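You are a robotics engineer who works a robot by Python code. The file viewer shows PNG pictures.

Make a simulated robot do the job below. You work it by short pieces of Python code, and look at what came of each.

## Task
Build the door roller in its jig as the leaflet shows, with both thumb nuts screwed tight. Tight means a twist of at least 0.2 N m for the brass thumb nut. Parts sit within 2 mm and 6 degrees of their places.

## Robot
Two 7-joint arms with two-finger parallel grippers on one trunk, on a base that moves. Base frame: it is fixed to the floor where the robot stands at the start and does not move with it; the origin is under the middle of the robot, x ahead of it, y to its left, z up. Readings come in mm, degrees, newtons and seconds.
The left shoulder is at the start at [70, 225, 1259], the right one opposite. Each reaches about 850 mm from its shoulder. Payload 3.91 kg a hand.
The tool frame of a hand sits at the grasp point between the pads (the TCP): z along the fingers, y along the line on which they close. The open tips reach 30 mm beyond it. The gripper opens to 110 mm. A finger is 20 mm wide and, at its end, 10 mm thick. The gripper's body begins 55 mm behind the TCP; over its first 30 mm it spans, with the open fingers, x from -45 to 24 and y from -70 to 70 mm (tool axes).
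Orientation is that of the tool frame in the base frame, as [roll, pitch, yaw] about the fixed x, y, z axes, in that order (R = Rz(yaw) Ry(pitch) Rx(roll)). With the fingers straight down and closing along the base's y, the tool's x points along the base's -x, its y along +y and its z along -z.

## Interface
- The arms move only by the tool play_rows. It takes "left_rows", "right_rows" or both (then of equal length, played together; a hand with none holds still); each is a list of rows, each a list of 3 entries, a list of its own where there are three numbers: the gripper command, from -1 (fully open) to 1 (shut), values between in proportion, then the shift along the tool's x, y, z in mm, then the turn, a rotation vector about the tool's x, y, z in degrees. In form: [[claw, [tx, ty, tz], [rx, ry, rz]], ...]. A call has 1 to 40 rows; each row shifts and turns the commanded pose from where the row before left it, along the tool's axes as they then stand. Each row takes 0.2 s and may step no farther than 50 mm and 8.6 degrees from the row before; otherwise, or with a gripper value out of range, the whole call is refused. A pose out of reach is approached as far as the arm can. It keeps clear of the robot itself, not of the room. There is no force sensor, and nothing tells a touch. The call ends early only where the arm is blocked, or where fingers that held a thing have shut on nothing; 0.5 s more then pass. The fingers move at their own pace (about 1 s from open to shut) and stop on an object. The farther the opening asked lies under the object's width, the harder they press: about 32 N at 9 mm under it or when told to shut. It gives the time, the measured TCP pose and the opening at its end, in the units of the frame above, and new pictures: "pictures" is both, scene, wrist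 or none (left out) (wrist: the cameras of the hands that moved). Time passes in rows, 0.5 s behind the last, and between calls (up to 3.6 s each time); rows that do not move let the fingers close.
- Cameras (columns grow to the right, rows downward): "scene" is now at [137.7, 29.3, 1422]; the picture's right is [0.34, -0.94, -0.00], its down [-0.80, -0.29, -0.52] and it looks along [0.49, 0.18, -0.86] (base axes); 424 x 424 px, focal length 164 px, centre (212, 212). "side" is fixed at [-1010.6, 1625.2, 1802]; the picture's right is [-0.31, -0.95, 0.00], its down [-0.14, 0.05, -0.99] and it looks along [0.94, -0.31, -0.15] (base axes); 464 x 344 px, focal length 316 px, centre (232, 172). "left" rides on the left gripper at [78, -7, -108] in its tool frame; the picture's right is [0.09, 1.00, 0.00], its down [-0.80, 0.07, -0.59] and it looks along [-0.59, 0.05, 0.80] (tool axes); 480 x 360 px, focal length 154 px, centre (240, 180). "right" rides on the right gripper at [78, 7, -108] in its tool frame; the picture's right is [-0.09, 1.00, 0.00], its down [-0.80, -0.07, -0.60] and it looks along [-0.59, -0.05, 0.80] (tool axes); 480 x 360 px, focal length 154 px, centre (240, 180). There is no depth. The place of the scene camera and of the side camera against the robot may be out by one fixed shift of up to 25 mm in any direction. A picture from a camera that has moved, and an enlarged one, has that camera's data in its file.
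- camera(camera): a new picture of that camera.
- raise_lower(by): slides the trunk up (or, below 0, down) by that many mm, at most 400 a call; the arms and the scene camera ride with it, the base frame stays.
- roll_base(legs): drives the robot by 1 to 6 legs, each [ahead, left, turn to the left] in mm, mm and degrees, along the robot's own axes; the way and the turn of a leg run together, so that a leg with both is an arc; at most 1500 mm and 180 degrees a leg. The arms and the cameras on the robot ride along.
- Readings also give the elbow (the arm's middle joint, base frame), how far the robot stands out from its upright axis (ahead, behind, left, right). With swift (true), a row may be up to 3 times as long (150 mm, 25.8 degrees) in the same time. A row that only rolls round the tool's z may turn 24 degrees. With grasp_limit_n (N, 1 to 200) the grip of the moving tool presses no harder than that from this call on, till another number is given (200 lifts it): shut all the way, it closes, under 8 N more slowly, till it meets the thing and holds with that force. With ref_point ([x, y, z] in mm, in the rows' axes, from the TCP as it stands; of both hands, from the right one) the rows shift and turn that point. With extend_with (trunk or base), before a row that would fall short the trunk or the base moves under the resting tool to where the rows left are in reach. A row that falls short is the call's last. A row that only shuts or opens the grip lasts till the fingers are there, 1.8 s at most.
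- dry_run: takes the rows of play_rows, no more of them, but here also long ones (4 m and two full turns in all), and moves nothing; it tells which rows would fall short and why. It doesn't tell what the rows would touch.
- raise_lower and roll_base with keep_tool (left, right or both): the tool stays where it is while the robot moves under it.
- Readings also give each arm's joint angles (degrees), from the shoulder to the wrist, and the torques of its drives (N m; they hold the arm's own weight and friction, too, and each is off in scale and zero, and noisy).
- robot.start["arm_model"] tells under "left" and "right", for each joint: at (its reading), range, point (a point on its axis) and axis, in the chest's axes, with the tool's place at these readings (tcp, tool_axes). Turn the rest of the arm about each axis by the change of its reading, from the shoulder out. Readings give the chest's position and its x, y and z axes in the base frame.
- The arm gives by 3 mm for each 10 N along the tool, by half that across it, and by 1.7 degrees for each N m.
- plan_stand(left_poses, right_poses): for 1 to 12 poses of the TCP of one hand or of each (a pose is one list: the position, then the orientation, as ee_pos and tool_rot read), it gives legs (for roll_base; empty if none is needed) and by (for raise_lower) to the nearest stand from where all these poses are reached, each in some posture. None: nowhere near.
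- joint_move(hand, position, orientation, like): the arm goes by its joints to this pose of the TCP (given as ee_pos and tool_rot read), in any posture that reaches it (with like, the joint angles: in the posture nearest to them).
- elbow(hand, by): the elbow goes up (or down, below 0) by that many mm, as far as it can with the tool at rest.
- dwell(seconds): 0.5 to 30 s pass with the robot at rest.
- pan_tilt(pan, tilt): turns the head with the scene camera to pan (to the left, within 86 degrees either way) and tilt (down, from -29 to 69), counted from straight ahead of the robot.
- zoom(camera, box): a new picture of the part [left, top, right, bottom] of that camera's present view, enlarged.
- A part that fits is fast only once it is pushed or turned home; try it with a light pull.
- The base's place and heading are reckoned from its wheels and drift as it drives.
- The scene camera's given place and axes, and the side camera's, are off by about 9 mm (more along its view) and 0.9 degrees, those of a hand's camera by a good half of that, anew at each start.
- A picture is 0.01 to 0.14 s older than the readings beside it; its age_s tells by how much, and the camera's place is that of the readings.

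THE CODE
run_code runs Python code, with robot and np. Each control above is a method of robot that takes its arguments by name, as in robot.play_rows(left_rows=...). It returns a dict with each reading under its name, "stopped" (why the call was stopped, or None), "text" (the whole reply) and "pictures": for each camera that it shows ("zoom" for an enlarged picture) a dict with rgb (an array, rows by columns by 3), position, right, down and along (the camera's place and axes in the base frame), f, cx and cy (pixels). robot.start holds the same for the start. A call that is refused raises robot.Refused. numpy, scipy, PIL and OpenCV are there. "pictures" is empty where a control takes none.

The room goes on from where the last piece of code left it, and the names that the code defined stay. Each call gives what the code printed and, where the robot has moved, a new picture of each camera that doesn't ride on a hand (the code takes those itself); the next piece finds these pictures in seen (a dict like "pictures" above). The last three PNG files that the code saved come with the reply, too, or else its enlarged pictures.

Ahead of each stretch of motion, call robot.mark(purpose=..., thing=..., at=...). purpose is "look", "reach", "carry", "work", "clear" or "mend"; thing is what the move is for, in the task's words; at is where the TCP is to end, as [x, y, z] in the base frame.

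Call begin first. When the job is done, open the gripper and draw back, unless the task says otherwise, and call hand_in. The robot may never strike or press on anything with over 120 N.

Request:
begin()

```text
The code runs in /workdir/runs/start0.
clock: 0.0
left_ee_pos: [420.9, 277.1, 1095.7]
left_tool_rot: [180.0, 0.0, 180.0]
left_width: 109.9
left_joint angles: [-29.0, 130.9, 34.4, 118.8, -69.8, 29.1, 146.3]
left_joint torques: [7.51, 5.71, 6.82, -3.41, 0.02, 0.12, 0.06]
left_elbow: [184.9, 444.4, 1429.0]
right_ee_pos: [489.0, -487.8, 1089.8]
right_tool_rot: [180.0, -0.1, 180.0]
right_width: 109.9
right_joint angles: [-34.0, 129.4, 17.1, 82.1, -70.6, 34.6, 105.9]
right_joint torques: [11.76, 9.21, 7.02, -5.43, 0.0, 0.02, -0.03]
right_elbow: [193.3, -454.3, 1406.6]
trunk travel left (down, up): [-754.0, 186.0]
robot x, y, heading: [-0.0, -5.2, -0.2]
stands out: [535.0, 265.0, 524.0, 559.0]
chest position: [5.2, -0.9, 1259.4]
chest axes: [[1.0, 0.0, -0.0037], [0.0, 1.0, 0.0006], [0.0037, -0.0006, 1.0]]
head pan, tilt: [20.0, 58.7]
at 0 s; pictures: scene, side
```

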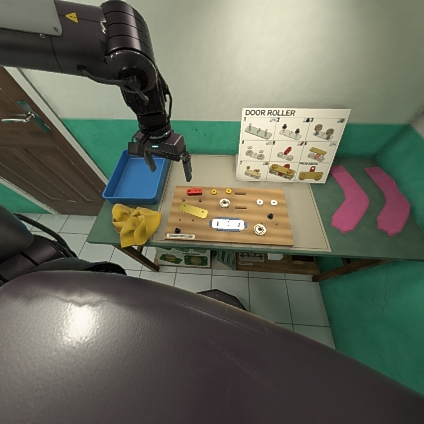

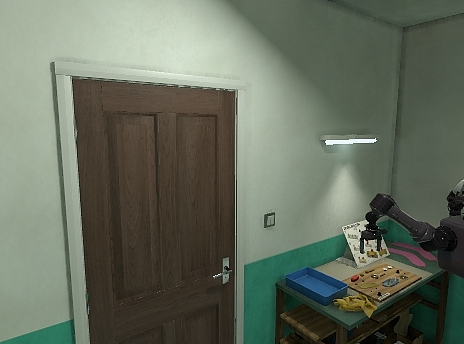

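```python
from PIL import Image
import json
print(robot.start.keys())
print(robot.start['text'])
print(robot.start['arm_model'])
def save(p,name,scale=1):
    im=Image.fromarray(np.asarray(p['rgb']).astype(np.uint8))
    if scale!=1: im=im.resize((int(im.width*scale),int(im.height*scale)),Image.LANCZOS)
    im.save(name)
z=robot.zoom(camera='scene',box=[230,90,360,195])
print(z['text']); p=z['pictures']['zoom']; print({k:(v if k!='rgb' else v.shape) for k,v in p.items()})
save(p,'leaf.png',2)
z2=robot.zoom(camera='scene',box=[160,150,300,290]); save(z2['pictures']['zoom'],'board.png',2)
```

```text
dict_keys(['stopped', 'text', 'clock', 'left_ee_pos', 'left_tool_rot', 'left_width', 'left_joint angles', 'left_joint torques', 'left_elbow', 'right_ee_pos', 'right_tool_rot', 'right_width', 'right_joint angles', 'right_joint torques', 'right_elbow', 'trunk travel left (down, up)', 'robot x, y, heading', 'stands out', 'chest position', 'chest axes', 'head pan, tilt', 'pictures', 'arm_model'])
clock: 0.0
left_ee_pos: [420.9, 277.1, 1095.7]
left_tool_rot: [180.0, 0.0, 180.0]
left_width: 109.9
left_joint angles: [-29.0, 130.9, 34.4, 118.8, -69.8, 29.1, 146.3]
left_joint torques: [7.51, 5.71, 6.82, -3.41, 0.02, 0.12, 0.06]
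left_elbow: [184.9, 444.4, 1429.0]
right_ee_pos: [489.0, -487.8, 1089.8]
right_tool_rot: [180.0, -0.1, 180.0]
right_width: 109.9
right_joint angles: [-34.0, 129.4, 17.1, 82.1, -70.6, 34.6, 105.9]
right_joint torques: [11.76, 9.21, 7.02, -5.43, 0.0, 0.02, -0.03]
right_elbow: [193.3, -454.3, 1406.6]
trunk travel left (down, up): [-754.0, 186.0]
robot x, y, heading: [-0.0, -5.2, -0.2]
stands out: [535.0, 265.0, 524.0, 559.0]
chest position: [5.2, -0.9, 1259.4]
chest axes: [[1.0, 0.0, -0.0037], [0.0, 1.0, 0.0006], [0.0037, -0.0006, 1.0]]
head pan, tilt: [20.0, 58.7]
{'left': {'at': [-28.98, 130.86, 34.37, 118.85, -69.85, 29.1, 146.34], 'range': [[-66.0, 170.0], [-23.0, 147.0], [-147.0, 147.0], [2.0, 144.0], [-84.0, 84.0], [-115.0, 115.0], [-172.0, 172.0]], 'point': [[65.4, 155.8, 0.3], [65.4, 225.8, 0.3], [93.7, 293.9, 51.9], [178.4, 445.4, 171.8], [381.5, 258.8, 97.1], [412.3, 279.0, 31.7], [412.7, 279.0, -23.3]], 'axis': [[0.0, -1.0, 0.0006], [0.8765, -0.0003, -0.4813], [-0.3149, -0.7566, -0.573], [0.1944, 0.5395, -0.8192], [-0.724, -0.4845, -0.4909], [-0.5543, 0.8323, -0.0039], [-0.0065, 0.0004, 1.0]], 'slides': [False, False, False, False, False, False, False], 'tcp': [413.6, 278.9, -158.2], 'tool_axes': [[-1.0, -0.0001, -0.0065], [-0.0001, 1.0, -0.0004], [0.0065, -0.0004, -1.0]]}, 'right': {'at': [-34.04, 129.35, 17.07, 82.07, -70.58, 34.6, 105.93], 'range': [[-66.0, 170.0], [-23.0, 147.0], [-147.0, 147.0], [2.0, 144.0], [-84.0, 84.0], [-115.0, 115.0], [-172.0, 172.0]], 'point': [[65.4, -154.2, 0.5], [65.4, -224.2, 0.6], [97.2, -293.8, 48.0], [189.7, -452.4, 151.9], [467.9, -446.2, 87.0], [479.9, -487.1, 25.3], [480.3, -487.2, -29.7]], 'axis': [[0.0, -1.0, 0.0006], [-0.8307, 0.0003, 0.5567], [0.353, -0.7729, 0.5272], [0.1676, 0.6066, 0.7771], [0.2225, -0.7912, 0.5696],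 [0.9615, 0.2748, 0.006], [0.0064, -0.0004, -1.0]], 'slides': [False, False, False, False, False, False, False], 'tcp': [481.2, -487.2, -164.7], 'tool_axes': [[-1.0, -0.0002, -0.0064], [-0.0002, 1.0, -0.0004], [0.0064, -0.0004, -1.0]]}}
3.26 times; it has an f, cx and cy of its own
{'position': array([ 137.7,   29.3, 1422. ]), 'right': array([ 0.3425, -0.9395, -0.0018]), 'down': array([-0.8045, -0.2923, -0.517 ]), 'along': array([ 0.4852,  0.1785, -0.856 ]), 'f': 534.7, 'cx': -58.7, 'cy': 438.7, 'age_s': 0.032, 'rgb': (424, 424, 3)}
at 0 s; pictures: leaf.png, board.png
```

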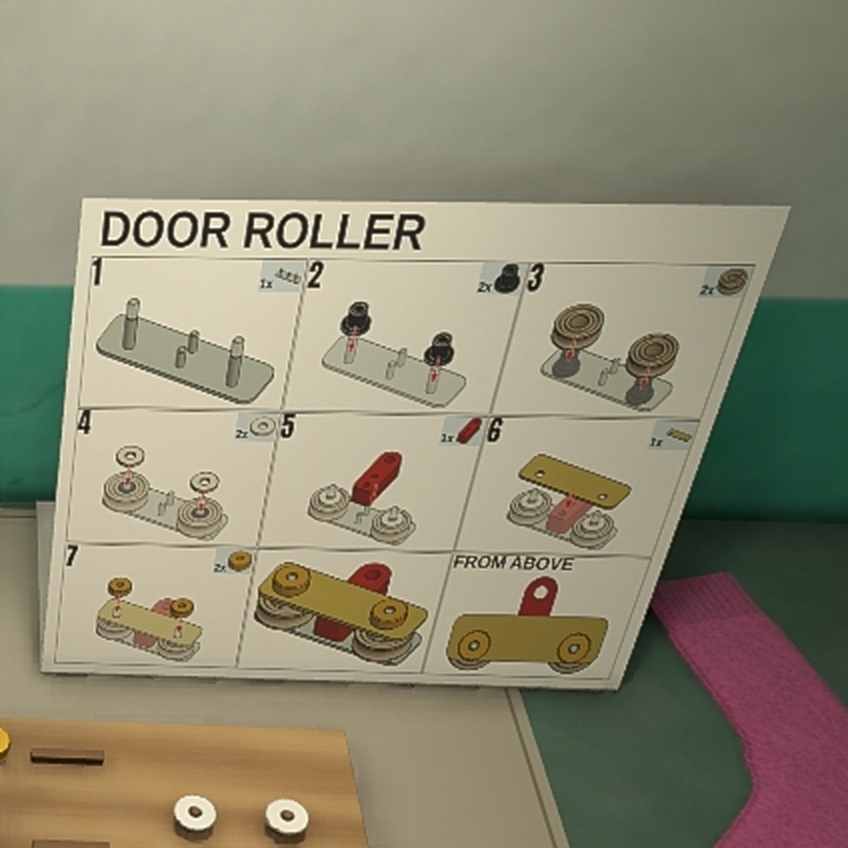

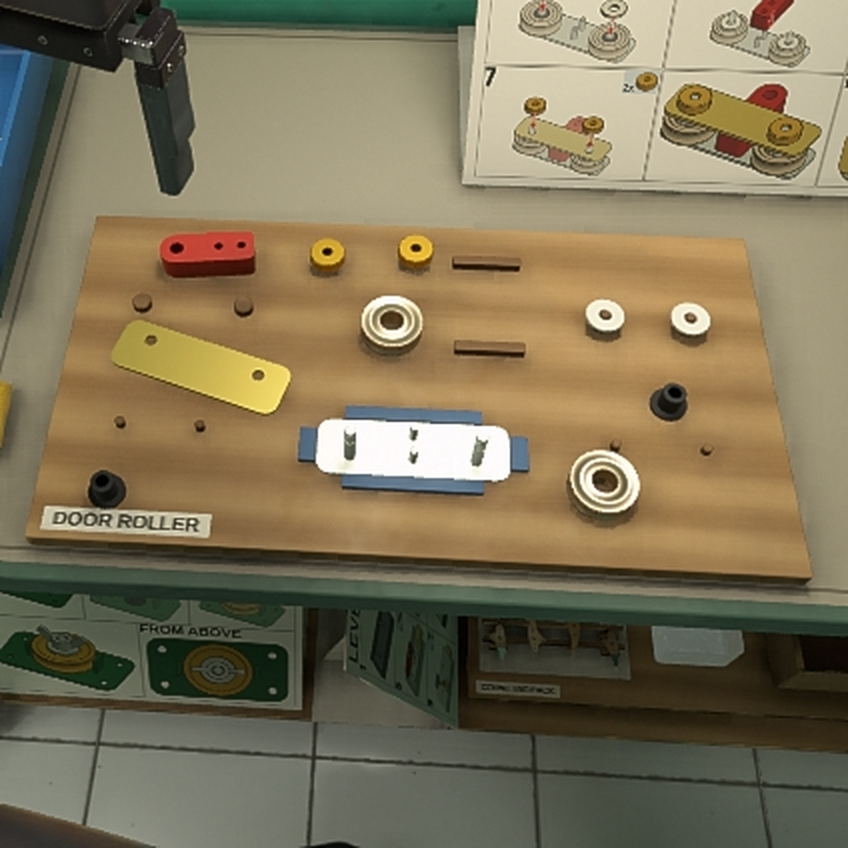

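```python
def Z(cam,box):
    return robot.zoom(camera=cam,box=[float(b) for b in box])['pictures']['zoom']
a=Z('scene',[236,126,280,170]); print(a['f'],a['rgb'].shape); save(a,'a.png',2.4)
b=Z('scene',[275,126,319,170]); save(b,'b.png',2.4)
c=Z('scene',[300,126,344,170]); save(c,'c.png',2.4)
```

```text
1579.9 (424, 424, 3)
at 0 s; pictures: a.png, b.png, c.png
```

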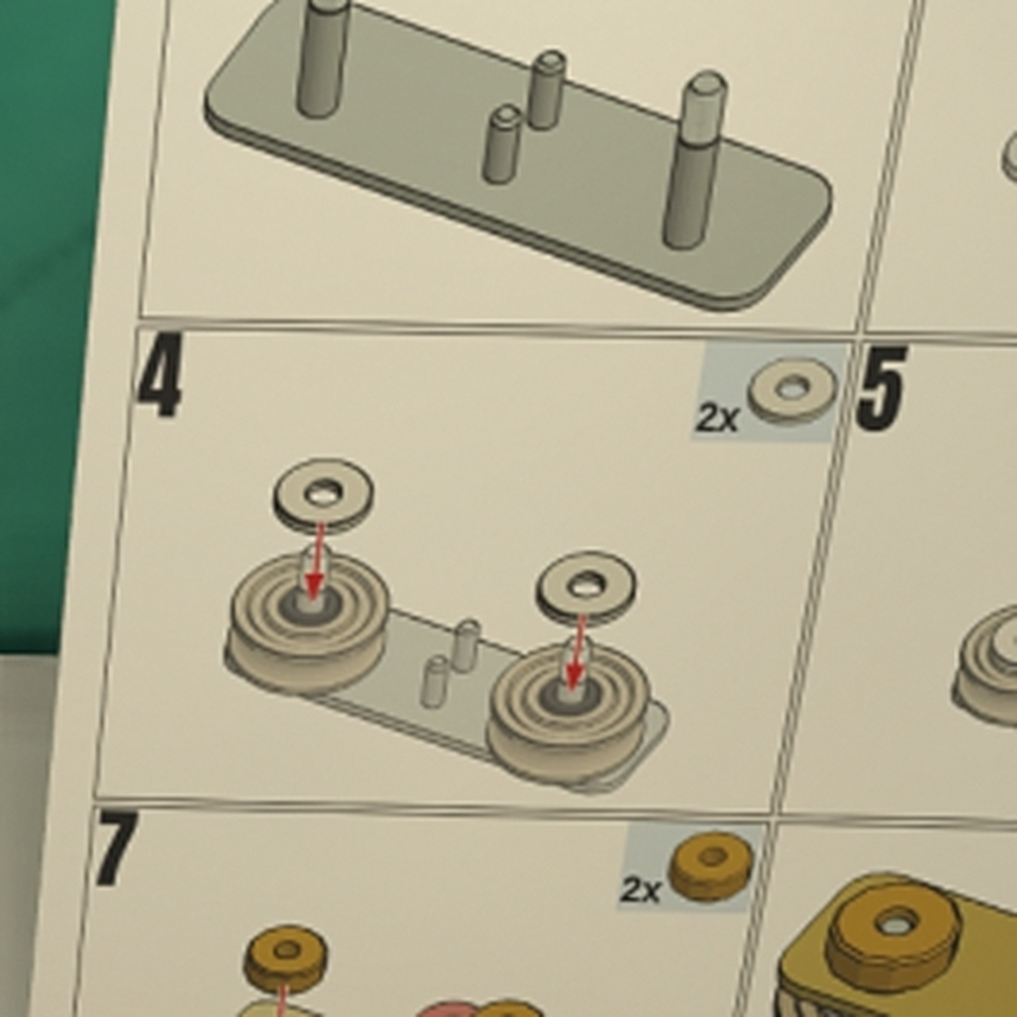

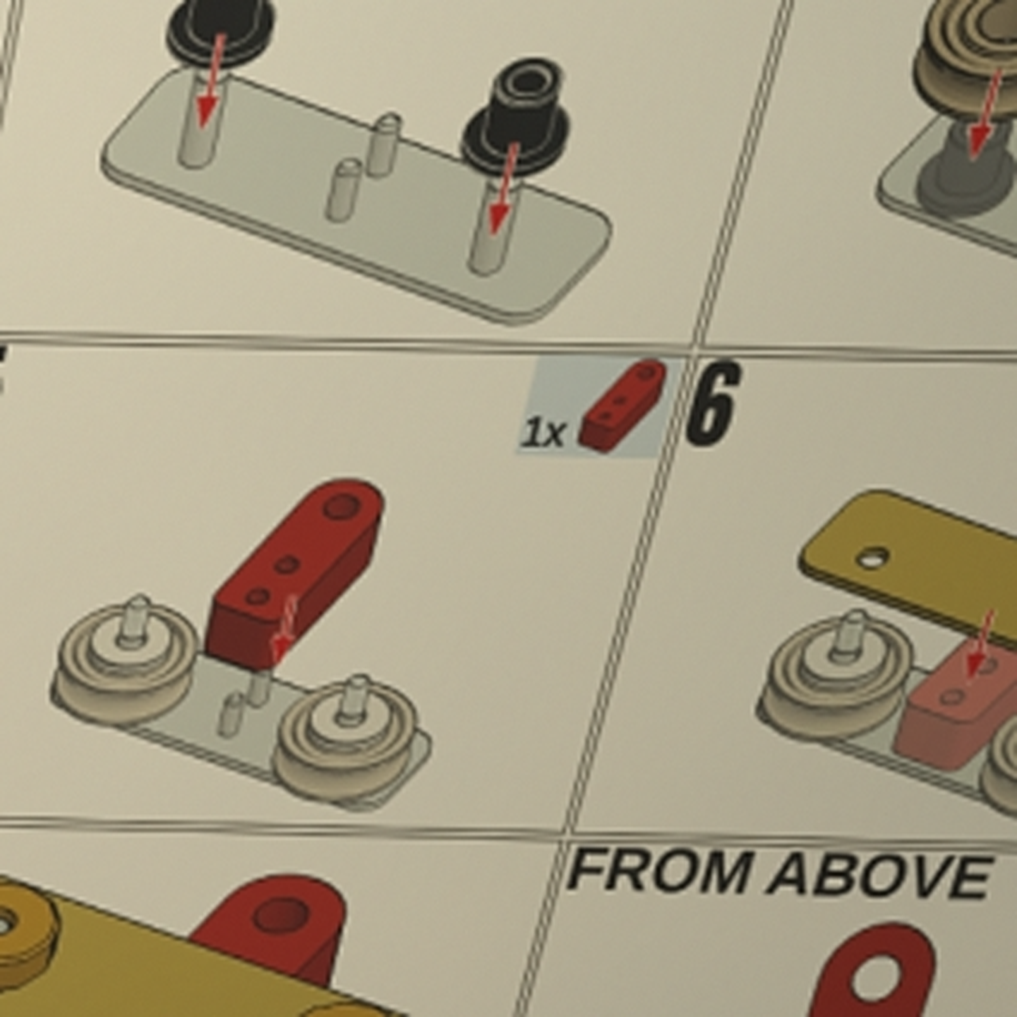

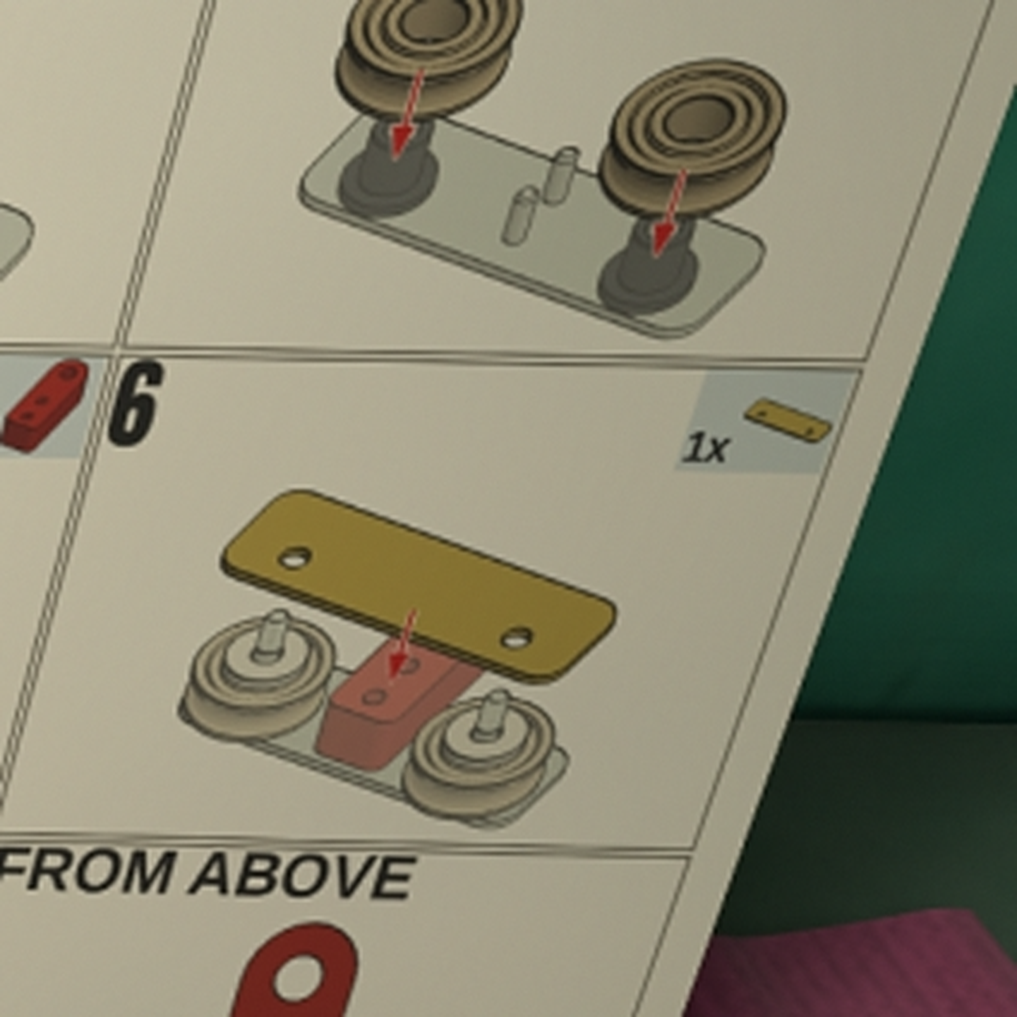

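```python
a=Z('scene',[266,140,330,204]);save(a,'a.png',2.4)
b=Z('scene',[205,200,255,250]); save(b,'b.png',2.4)
c=Z('scene',[170,175,230,235]); save(c,'c.png',2.4)
```

```text
at 0 s; pictures: a.png, b.png, c.png
```

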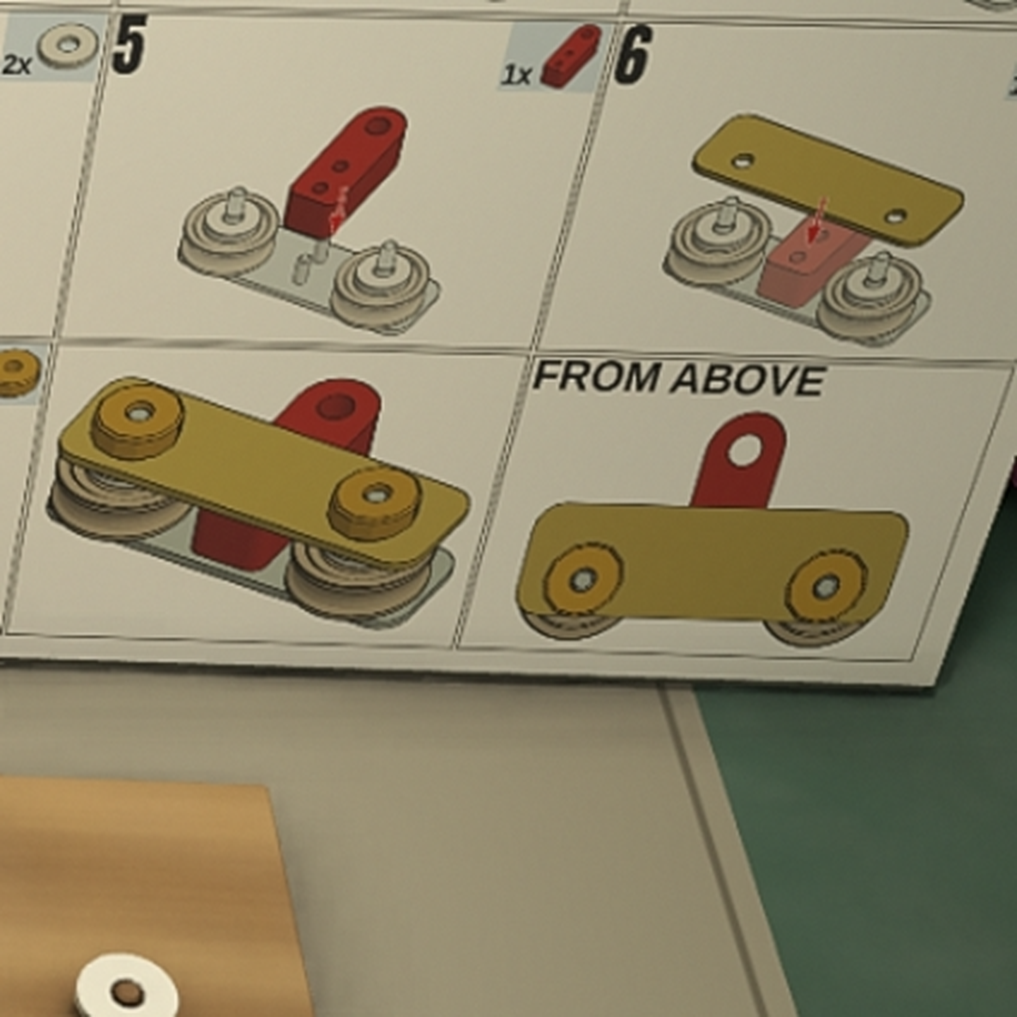

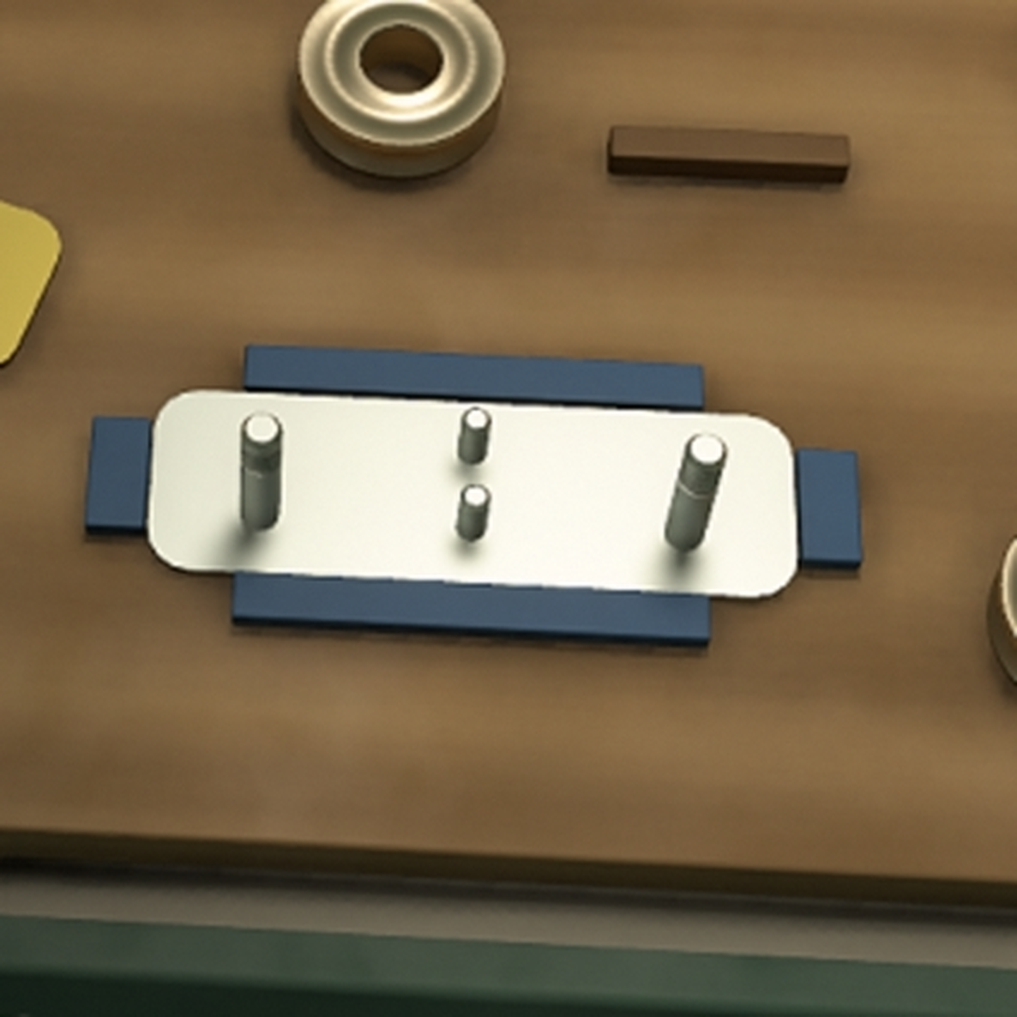

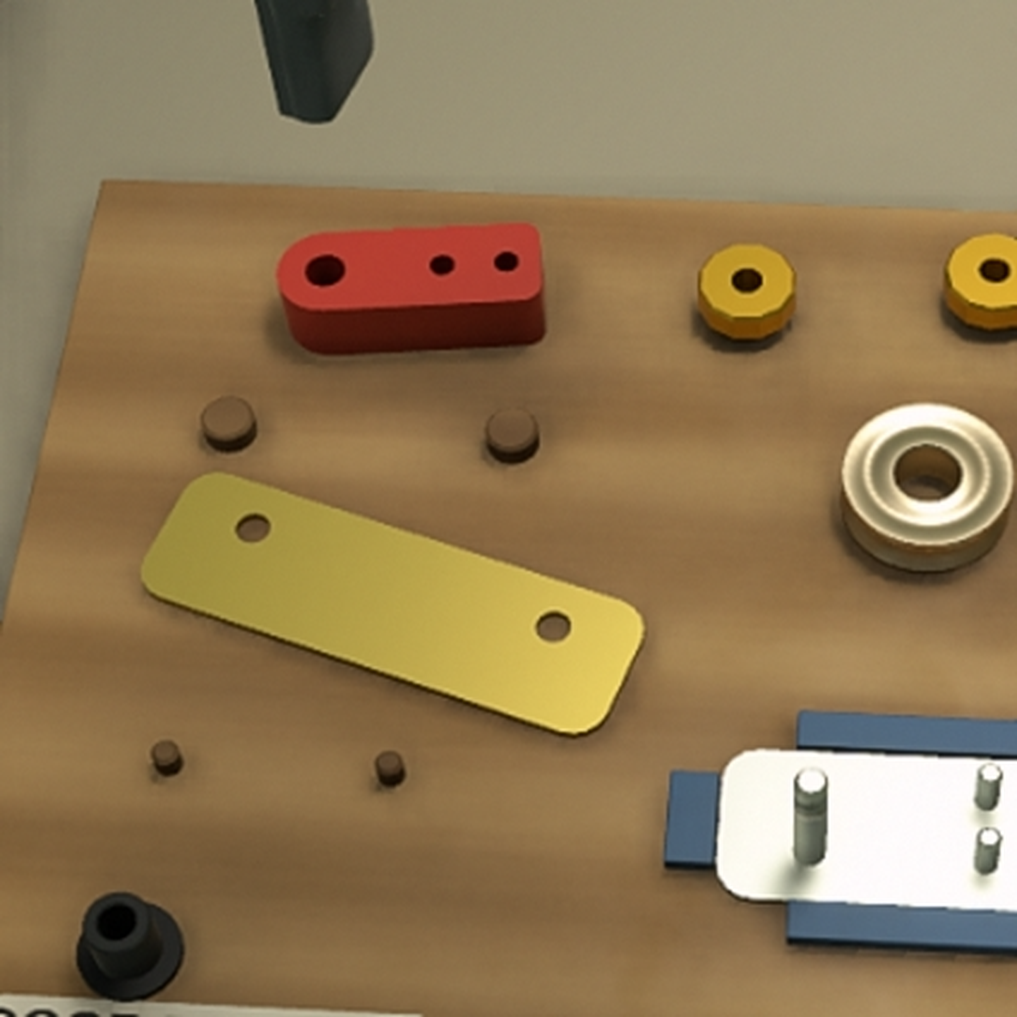

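```python
L0=robot.camera(camera='left')['pictures']['left']; save(L0,'a.png',2)
R0=robot.camera(camera='right')['pictures']['right']; save(R0,'b.png',2)
c=Z('side',[340,245,430,312]); save(c,'c.png',2.2)
for p in (L0,R0,c): print({k:(v if k!='rgb' else v.shape) for k,v in p.items()})
```

```text
{'position': array([ 342.9,  269.8, 1204.9]), 'right': array([-8.93e-02,  9.96e-01,  4.00e-04]), 'down': array([0.8014, 0.0717, 0.5939]), 'along': array([ 0.5914,  0.0533, -0.8046]), 'f': 154.3, 'cx': 240.0, 'cy': 180.0, 'age_s': 0.023, 'rgb': (360, 480, 3)}
{'position': array([ 412. , -482.6, 1198.1]), 'right': array([0.0874, 0.9961, 0.0012]), 'down': array([ 0.803 , -0.0711,  0.5918]), 'along': array([ 0.5895, -0.0508, -0.8061]), 'f': 154.3, 'cx': 240.0, 'cy': 180.0, 'age_s': 0.05, 'rgb': (360, 480, 3)}
{'position': array([-1010.6,  1625.2,  1802. ]), 'right': array([-0.3128, -0.9498,  0.    ]), 'down': array([-0.1394,  0.0459, -0.9892]), 'along': array([ 0.9395, -0.3094, -0.1468]), 'f': 1621.7, 'cx': -553.6, 'cy': -374.8, 'age_s': 0.031, 'rgb': (344, 464, 3)}
at 0 s; pictures: a.png, b.png, c.png
```

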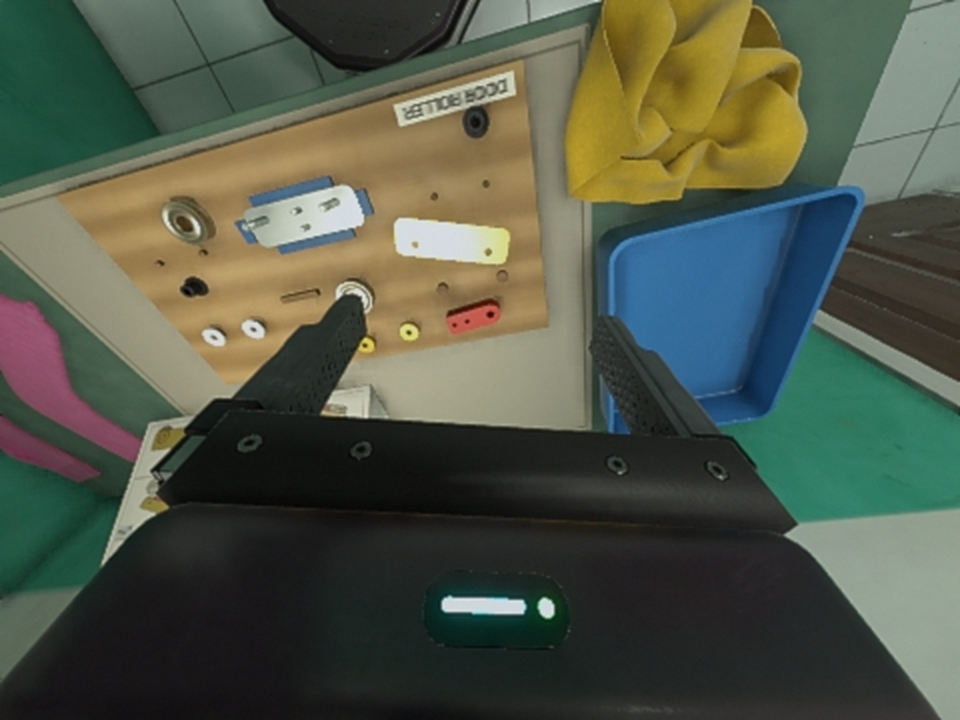

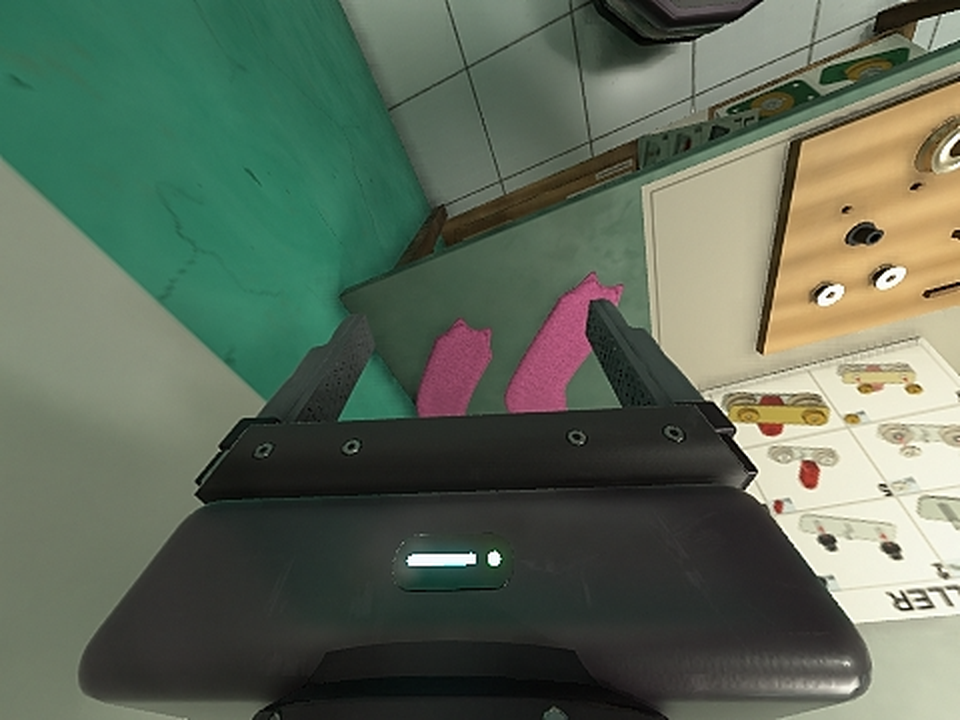

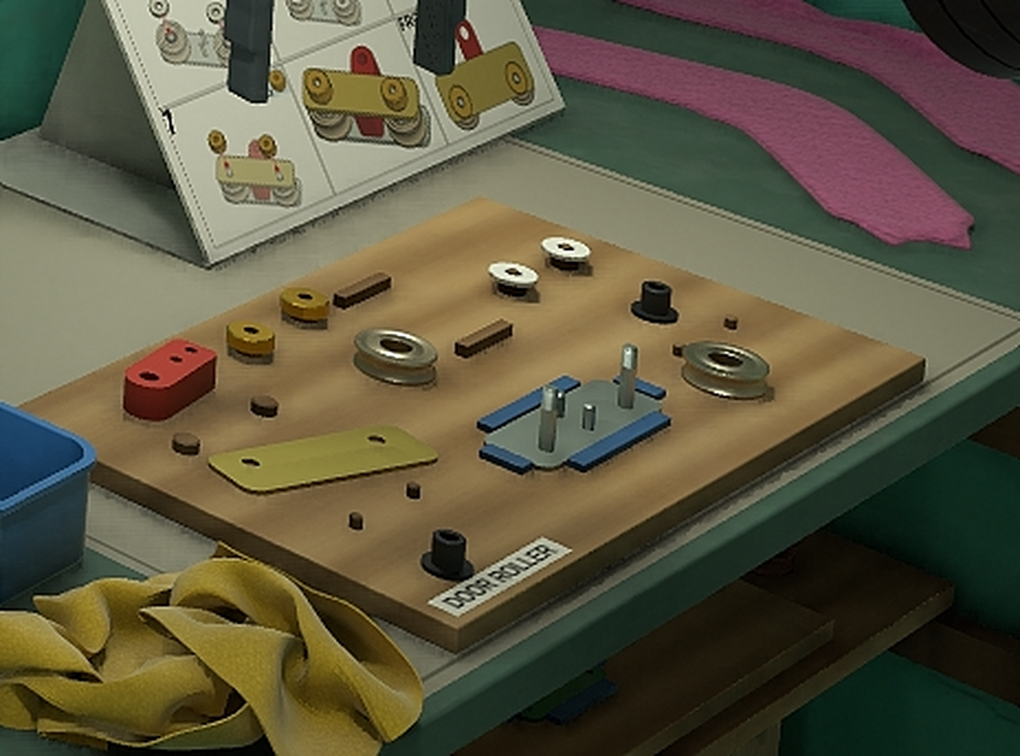

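```python
r=robot.camera(camera='right'); print(r.keys()); print(r['text'])
print({k:(v if k!='rgb' else v.shape) for k,v in r['pictures']['right'].items()})
r=robot.zoom(camera='right',box=[400,60,480,120]); print(r.keys()); print(r['text'])
print({k:(v if k!='rgb' else v.shape) for k,v in r['pictures']['zoom'].items()})
d=robot.dry_run(left_rows=[[-1,[0,0,0],[0,0,0]]]); print(d.keys()); print(d['text'])
import time
print([m for m in dir(robot) if not m.startswith('_')])
```

```text
dict_keys(['stopped', 'text', 'taken', 'pictures'])
taken
{'position': array([ 412. , -482.6, 1198.1]), 'right': array([0.0874, 0.9961, 0.0012]), 'down': array([ 0.803 , -0.0711,  0.5918]), 'along': array([ 0.5895, -0.0508, -0.8061]), 'f': 154.3, 'cx': 240.0, 'cy': 180.0, 'age_s': 0.05, 'rgb': (360, 480, 3)}
dict_keys(['stopped', 'text', '6.00 times; it has an f, cx and cy of its own', 'pictures'])
6.00 times; it has an f, cx and cy of its own
{'position': array([ 412. , -482.6, 1198.1]), 'right': array([0.0874, 0.9961, 0.0012]), 'down': array([ 0.803 , -0.0711,  0.5918]), 'along': array([ 0.5895, -0.0508, -0.8061]), 'f': 925.7, 'cx': -960.0, 'cy': 720.0, 'age_s': 0.05, 'rgb': (360, 480, 3)}
dict_keys(['stopped', 'text', 'every row is in reach', 'pictures'])
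every row is in reach
['Refused', 'start']
at 0 s; pictures: scene, side, 014_zoom.png
```

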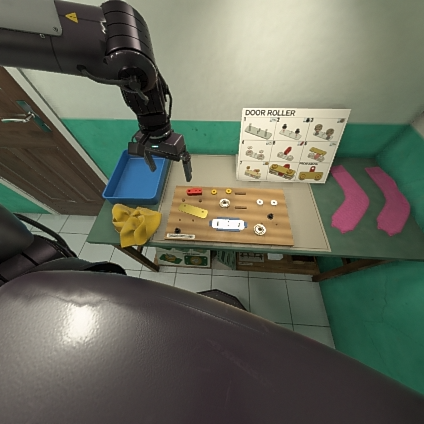

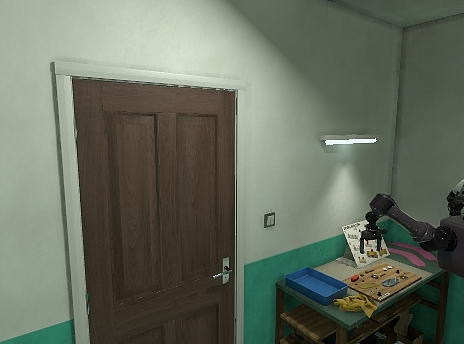

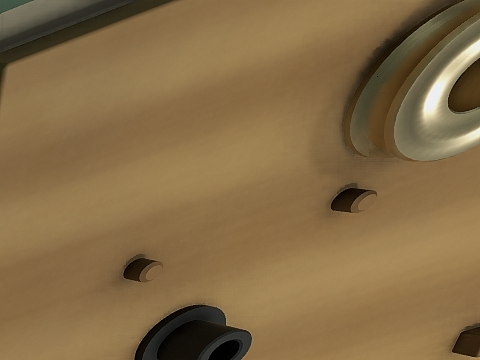

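```python
import cv2, pickle
from scipy.spatial.transform import Rotation as Rot
from scipy.optimize import least_squares
SIZE={'scene':(424,424),'side':(464,344),'left':(480,360),'right':(480,360)}
def mosaic(cam,box,k=6):
    W,H=SIZE[cam]; tw,th=W/k,H/k
    l,t,r_,b=box
    nx=int(np.ceil((r_-l)/tw-1e-6)); ny=int(np.ceil((b-t)/th-1e-6))
    l=min(max(l,0),W-nx*tw); t=min(max(t,0),H-ny*th)
    out=np.zeros((ny*H,nx*W,3),np.uint8); first=None
    for j in range(ny):
        for i in range(nx):
            p=Z(cam,[l+i*tw,t+j*th,l+(i+1)*tw,t+(j+1)*th])
            out[j*H:(j+1)*H,i*W:(i+1)*W]=p['rgb']
            if first is None: first=dict(p)
            else:
                if abs(p['cx']+i*W-first['cx'])>0.3 or abs(p['cy']+j*H-first['cy'])>0.3 or abs(p['f']-first['f'])>0.3: print('tile mismatch',cam,i,j,p['cx']+i*W-first['cx'],p['cy']+j*H-first['cy'],p['f'],first['f'])
    first['rgb']=out; first['cam']=cam
    return first
P={}
P['s0']=mosaic('scene',[160,178,301,248])
P['d0']=mosaic('side',[346,254,423,311])
P['l0']=mosaic('left',[40,25,280,200])
P['r0']=mosaic('right',[320,50,480,170])
for k in P: print(k,P[k]['rgb'].shape,P[k]['f'],P[k]['cx'],P[k]['cy'])
save(P['s0'],'a.png',2); save(P['l0'],'b.png'); save(P['r0'],'c.png')
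```

```text
tile mismatch scene 1 0 0.30000000000001137 0.0 983.3 983.3
s0 (424, 848, 3) 983.3 311.9 203.9
d0 (344, 464, 3) 1895.9 -684.3 -492.2
l0 (1080, 1440, 3) 925.7 1200.0 930.0
r0 (720, 960, 3) 925.7 -480.0 780.0
at 0 s; pictures: a.png, b.png, c.png
```

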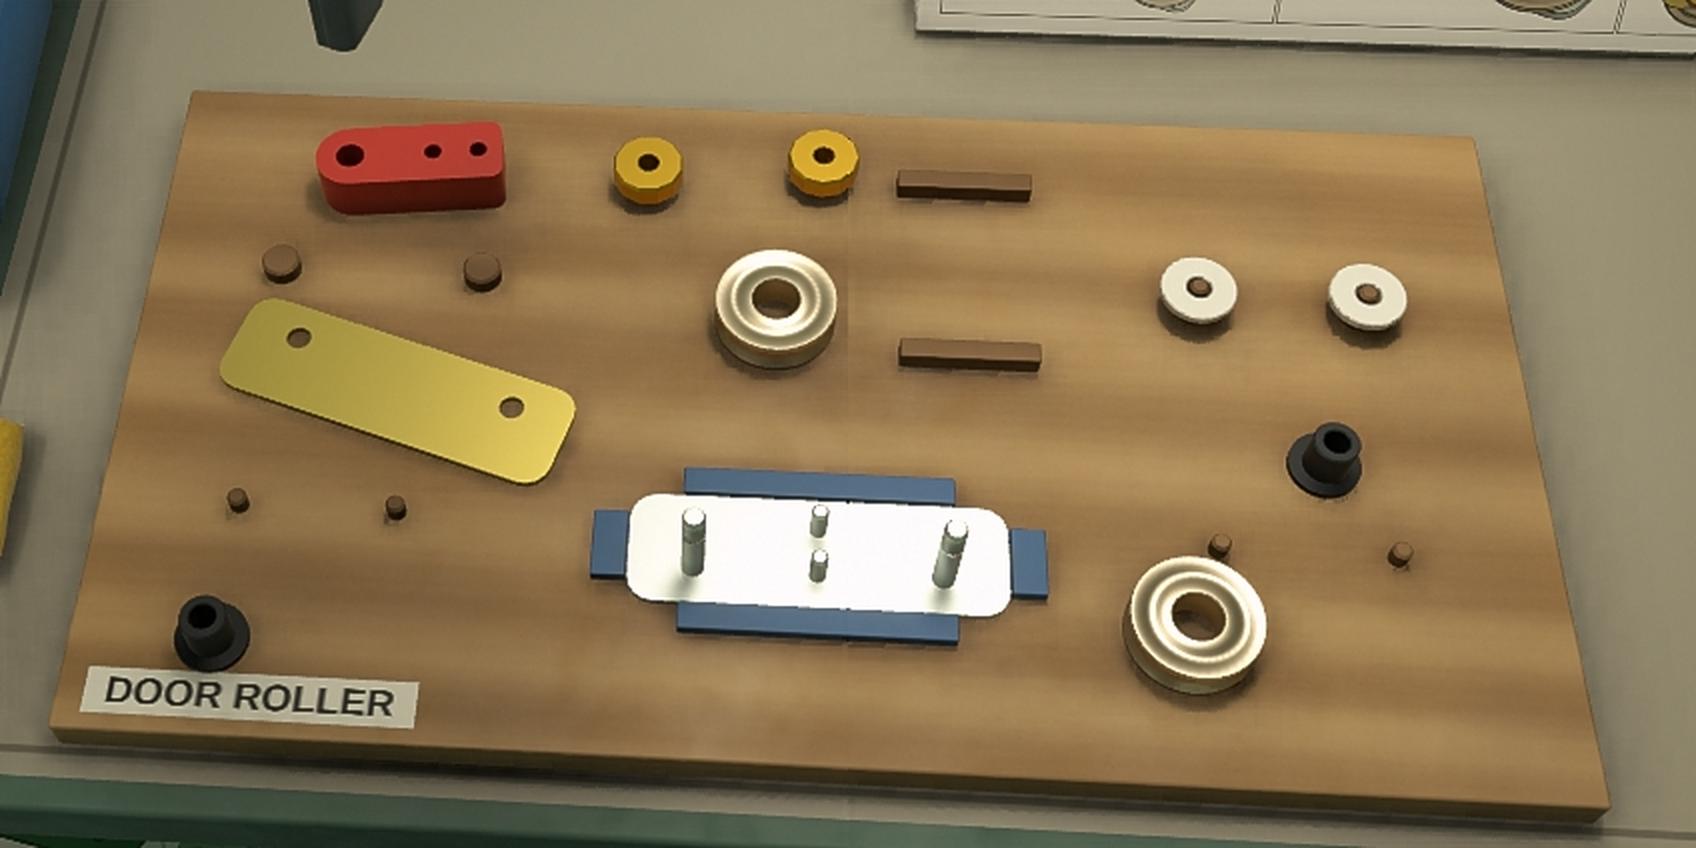

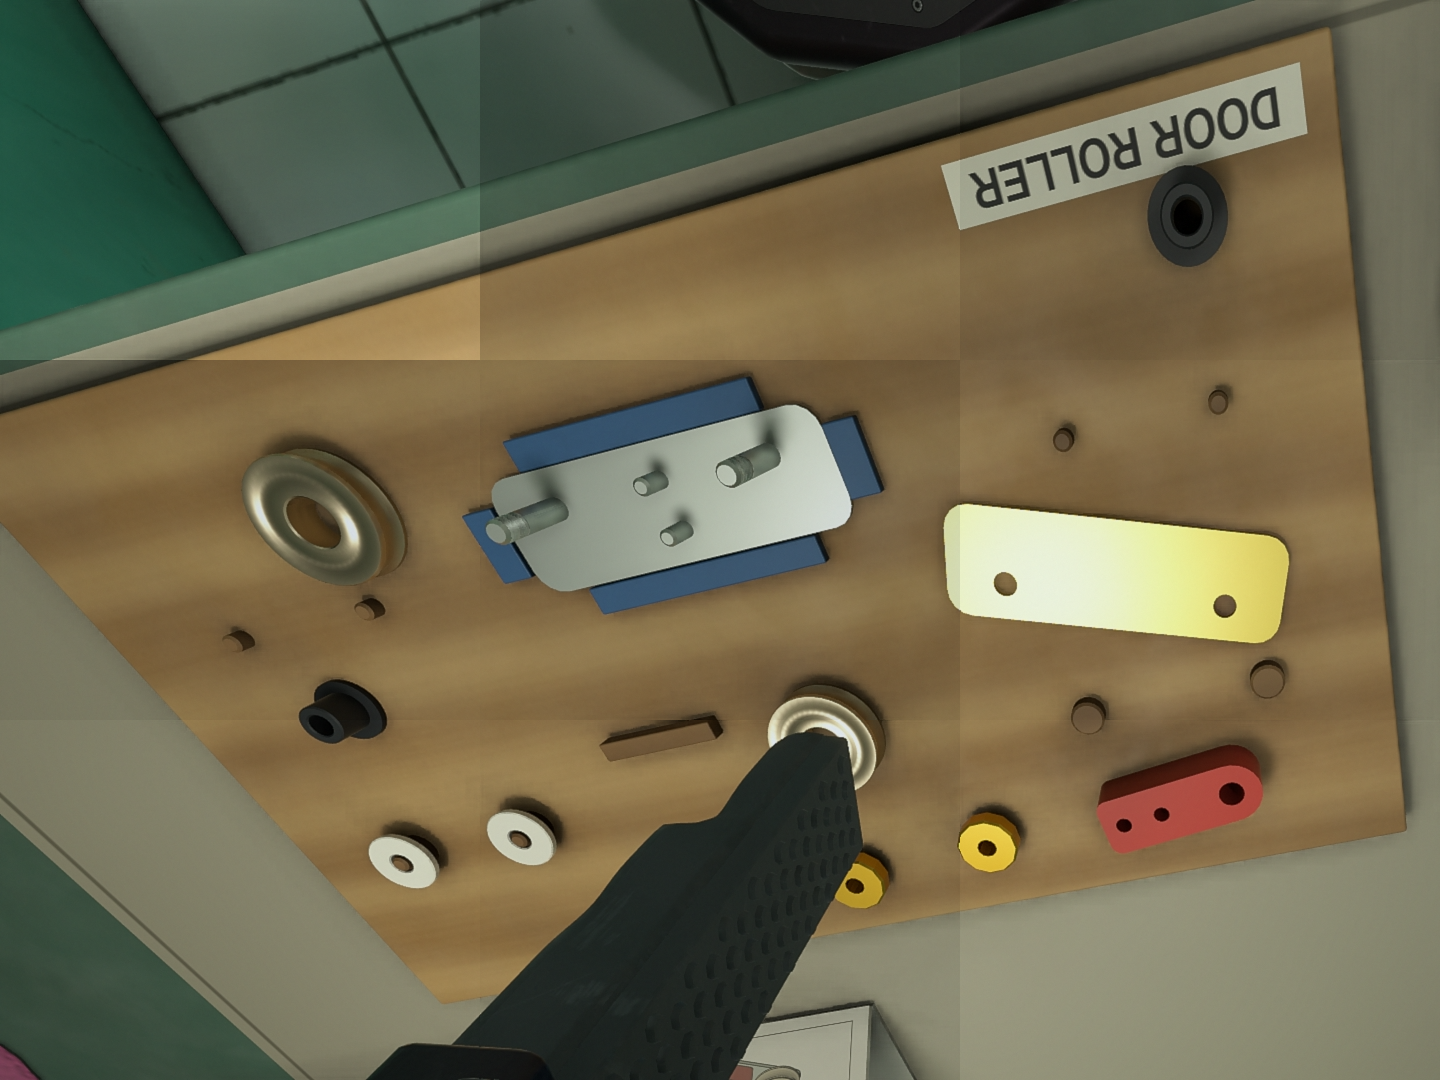

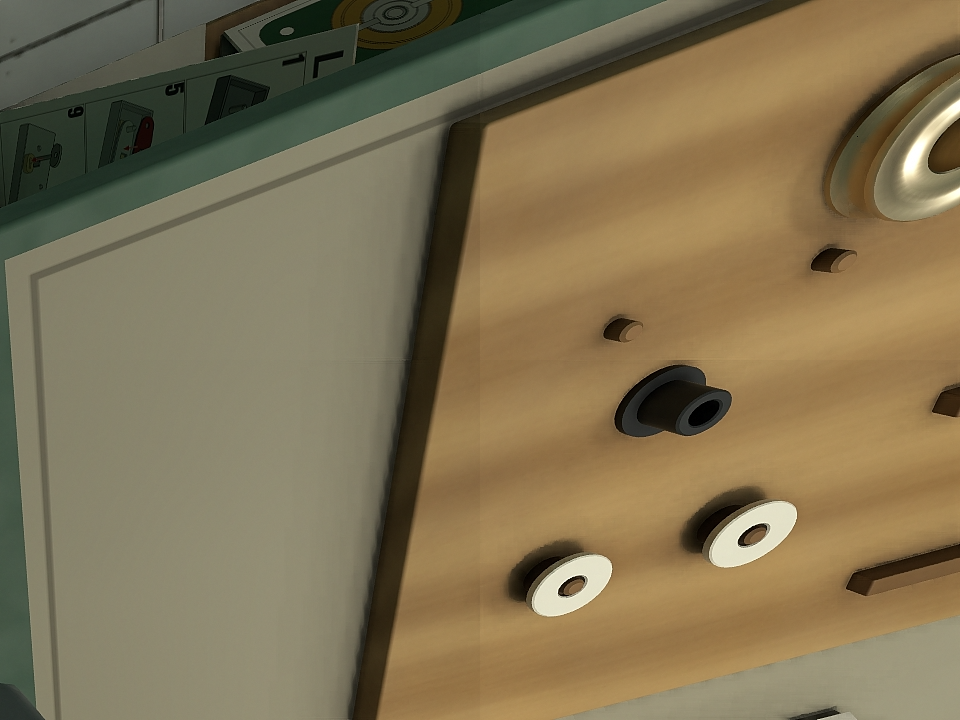

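```python
np.set_printoptions(precision=2,suppress=True,linewidth=160)
def camR(p):
    M=np.array([p['right'],p['down'],p['along']],float).T
    U,_,Vt=np.linalg.svd(M); return U@Vt
def ray(p,u,v):
    d=camR(p)@np.array([(u-p['cx'])/p['f'],(v-p['cy'])/p['f'],1]); return np.array(p['position'],float),d/np.linalg.norm(d)
def proj(p,X):
    q=(np.asarray(X,float)-p['position'])@camR(p)
    return np.stack([p['cx']+p['f']*q[...,0]/q[...,2],p['cy']+p['f']*q[...,1]/q[...,2]],-1)
def onz(p,u,v,z):
    o,d=ray(p,u,v); return o+d*(z-o[2])/d[2]
def tri(rs):
    A=np.zeros((3,3));b=np.zeros(3)
    for o,d in rs:
        M=np.eye(3)-np.outer(d,d);A+=M;b+=M@o
    X=np.linalg.solve(A,b); return X,[np.linalg.norm(np.cross(X-o,d)) for o,d in rs]
OBS={}
OBS['s0']={k:(v[0]/2,v[1]/2) for k,v in dict(studL=(694,517),studR=(956,529),pinF=(820,512),pinN=(820,556),bFL=(192,91),bFR=(1474,138),bNL=(50,727),bNR=(1610,807),rBig=(349.5,155),rMid=(432.5,151.5),rEnd=(478,149),n1=(648.5,162.5),n2=(823.5,155.5),w1=(1199,287),w2=(1368.5,294),bushR=(1338,442),bushL=(203,615),whF=(776,298),whN=(1199,616),phL=(299,337.5),phR=(511.5,407),lab1=(89,666),lab2=(419,682),lab3=(414,728),lab4=(80,712)).items()}
OBS['l0']=dict(studL=(727,474),studR=(496,531),pinN=(641,486),pinF=(667,537),bNL=(1329,28),bFL=(1405,830),bFR=(443,1003),rBig=(1231.5,793.5),rMid=(1161.5,814),rEnd=(1124,825.5),n1=(987,848),n2=(855,886),w1=(520,839),w2=(402.5,863),bushR=(321,724),bushL=(1187,216),whN=(313,522),phL=(1225,606),phR=(1005,584),lab1=(1307,133),lab2=(960,229),lab3=(941,166),lab4=(1299,63))
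OBS['r0']=dict(bNR=(486,126),bushR=(705,412),w1=(753,535),w2=(573,586))
for n in OBS['s0']:
    rs=[ray(P[k],*OBS[k][n]) for k in OBS if n in OBS[k]]
    if len(rs)>1:
        X,e=tri(rs); print(n,X,np.array(e))
save(P['d0'],'a.png',3)
```

```text
studL [422.71 112.61 858.04] [3.51 3.51]
studR [446.35  31.09 862.33] [2.13 2.13]
pinF [451.07  76.11 836.  ] [2.65 2.65]
pinN [433.95  71.41 837.38] [3.24 3.24]
bFL [603.84 408.22 747.  ] [5.2 5.2]
bFR [ 712.47 -115.3   817.28] [1.82 1.82]
bNL [293.9  295.61 824.09] [10.12 10.12]
bNR [ 440.75 -182.33  841.33] [4.73 4.73]
rBig [559.79 303.38 800.36] [3.5 3.5]
rMid [570.24 270.4  805.57] [2.37 2.37]
rEnd [576.03 252.65 808.58] [1.81 1.81]
n1 [591.82 186.02 811.6 ] [0.62 0.62]
n2 [613.77 121.3  819.43] [0.5 0.5]
w1 [585.06 -19.77 847.53] [7.04 4.63 7.14]
w2 [601.97 -76.98 848.02] [6.72 4.25 6.42]
bushR [532.32 -76.   854.18] [6.   4.41 6.72]
bushL [341.68 259.24 837.46] [8.56 8.56]
whN [455.78 -51.48 838.91] [1.82 1.82]
phL [472.33 288.49 798.61] [6.42 6.42]
phR [466.58 197.05 809.87] [4.42 4.42]
lab1 [317.65 293.62 822.76] [9.54 9.54]
lab2 [350.68 186.   820.47] [6.9 6.9]
lab3 [334.96 181.09 821.58] [6.96 6.96]
lab4 [302.01 288.48 823.65] [9.61 9.61]
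at 0 s; pictures: a.png
```

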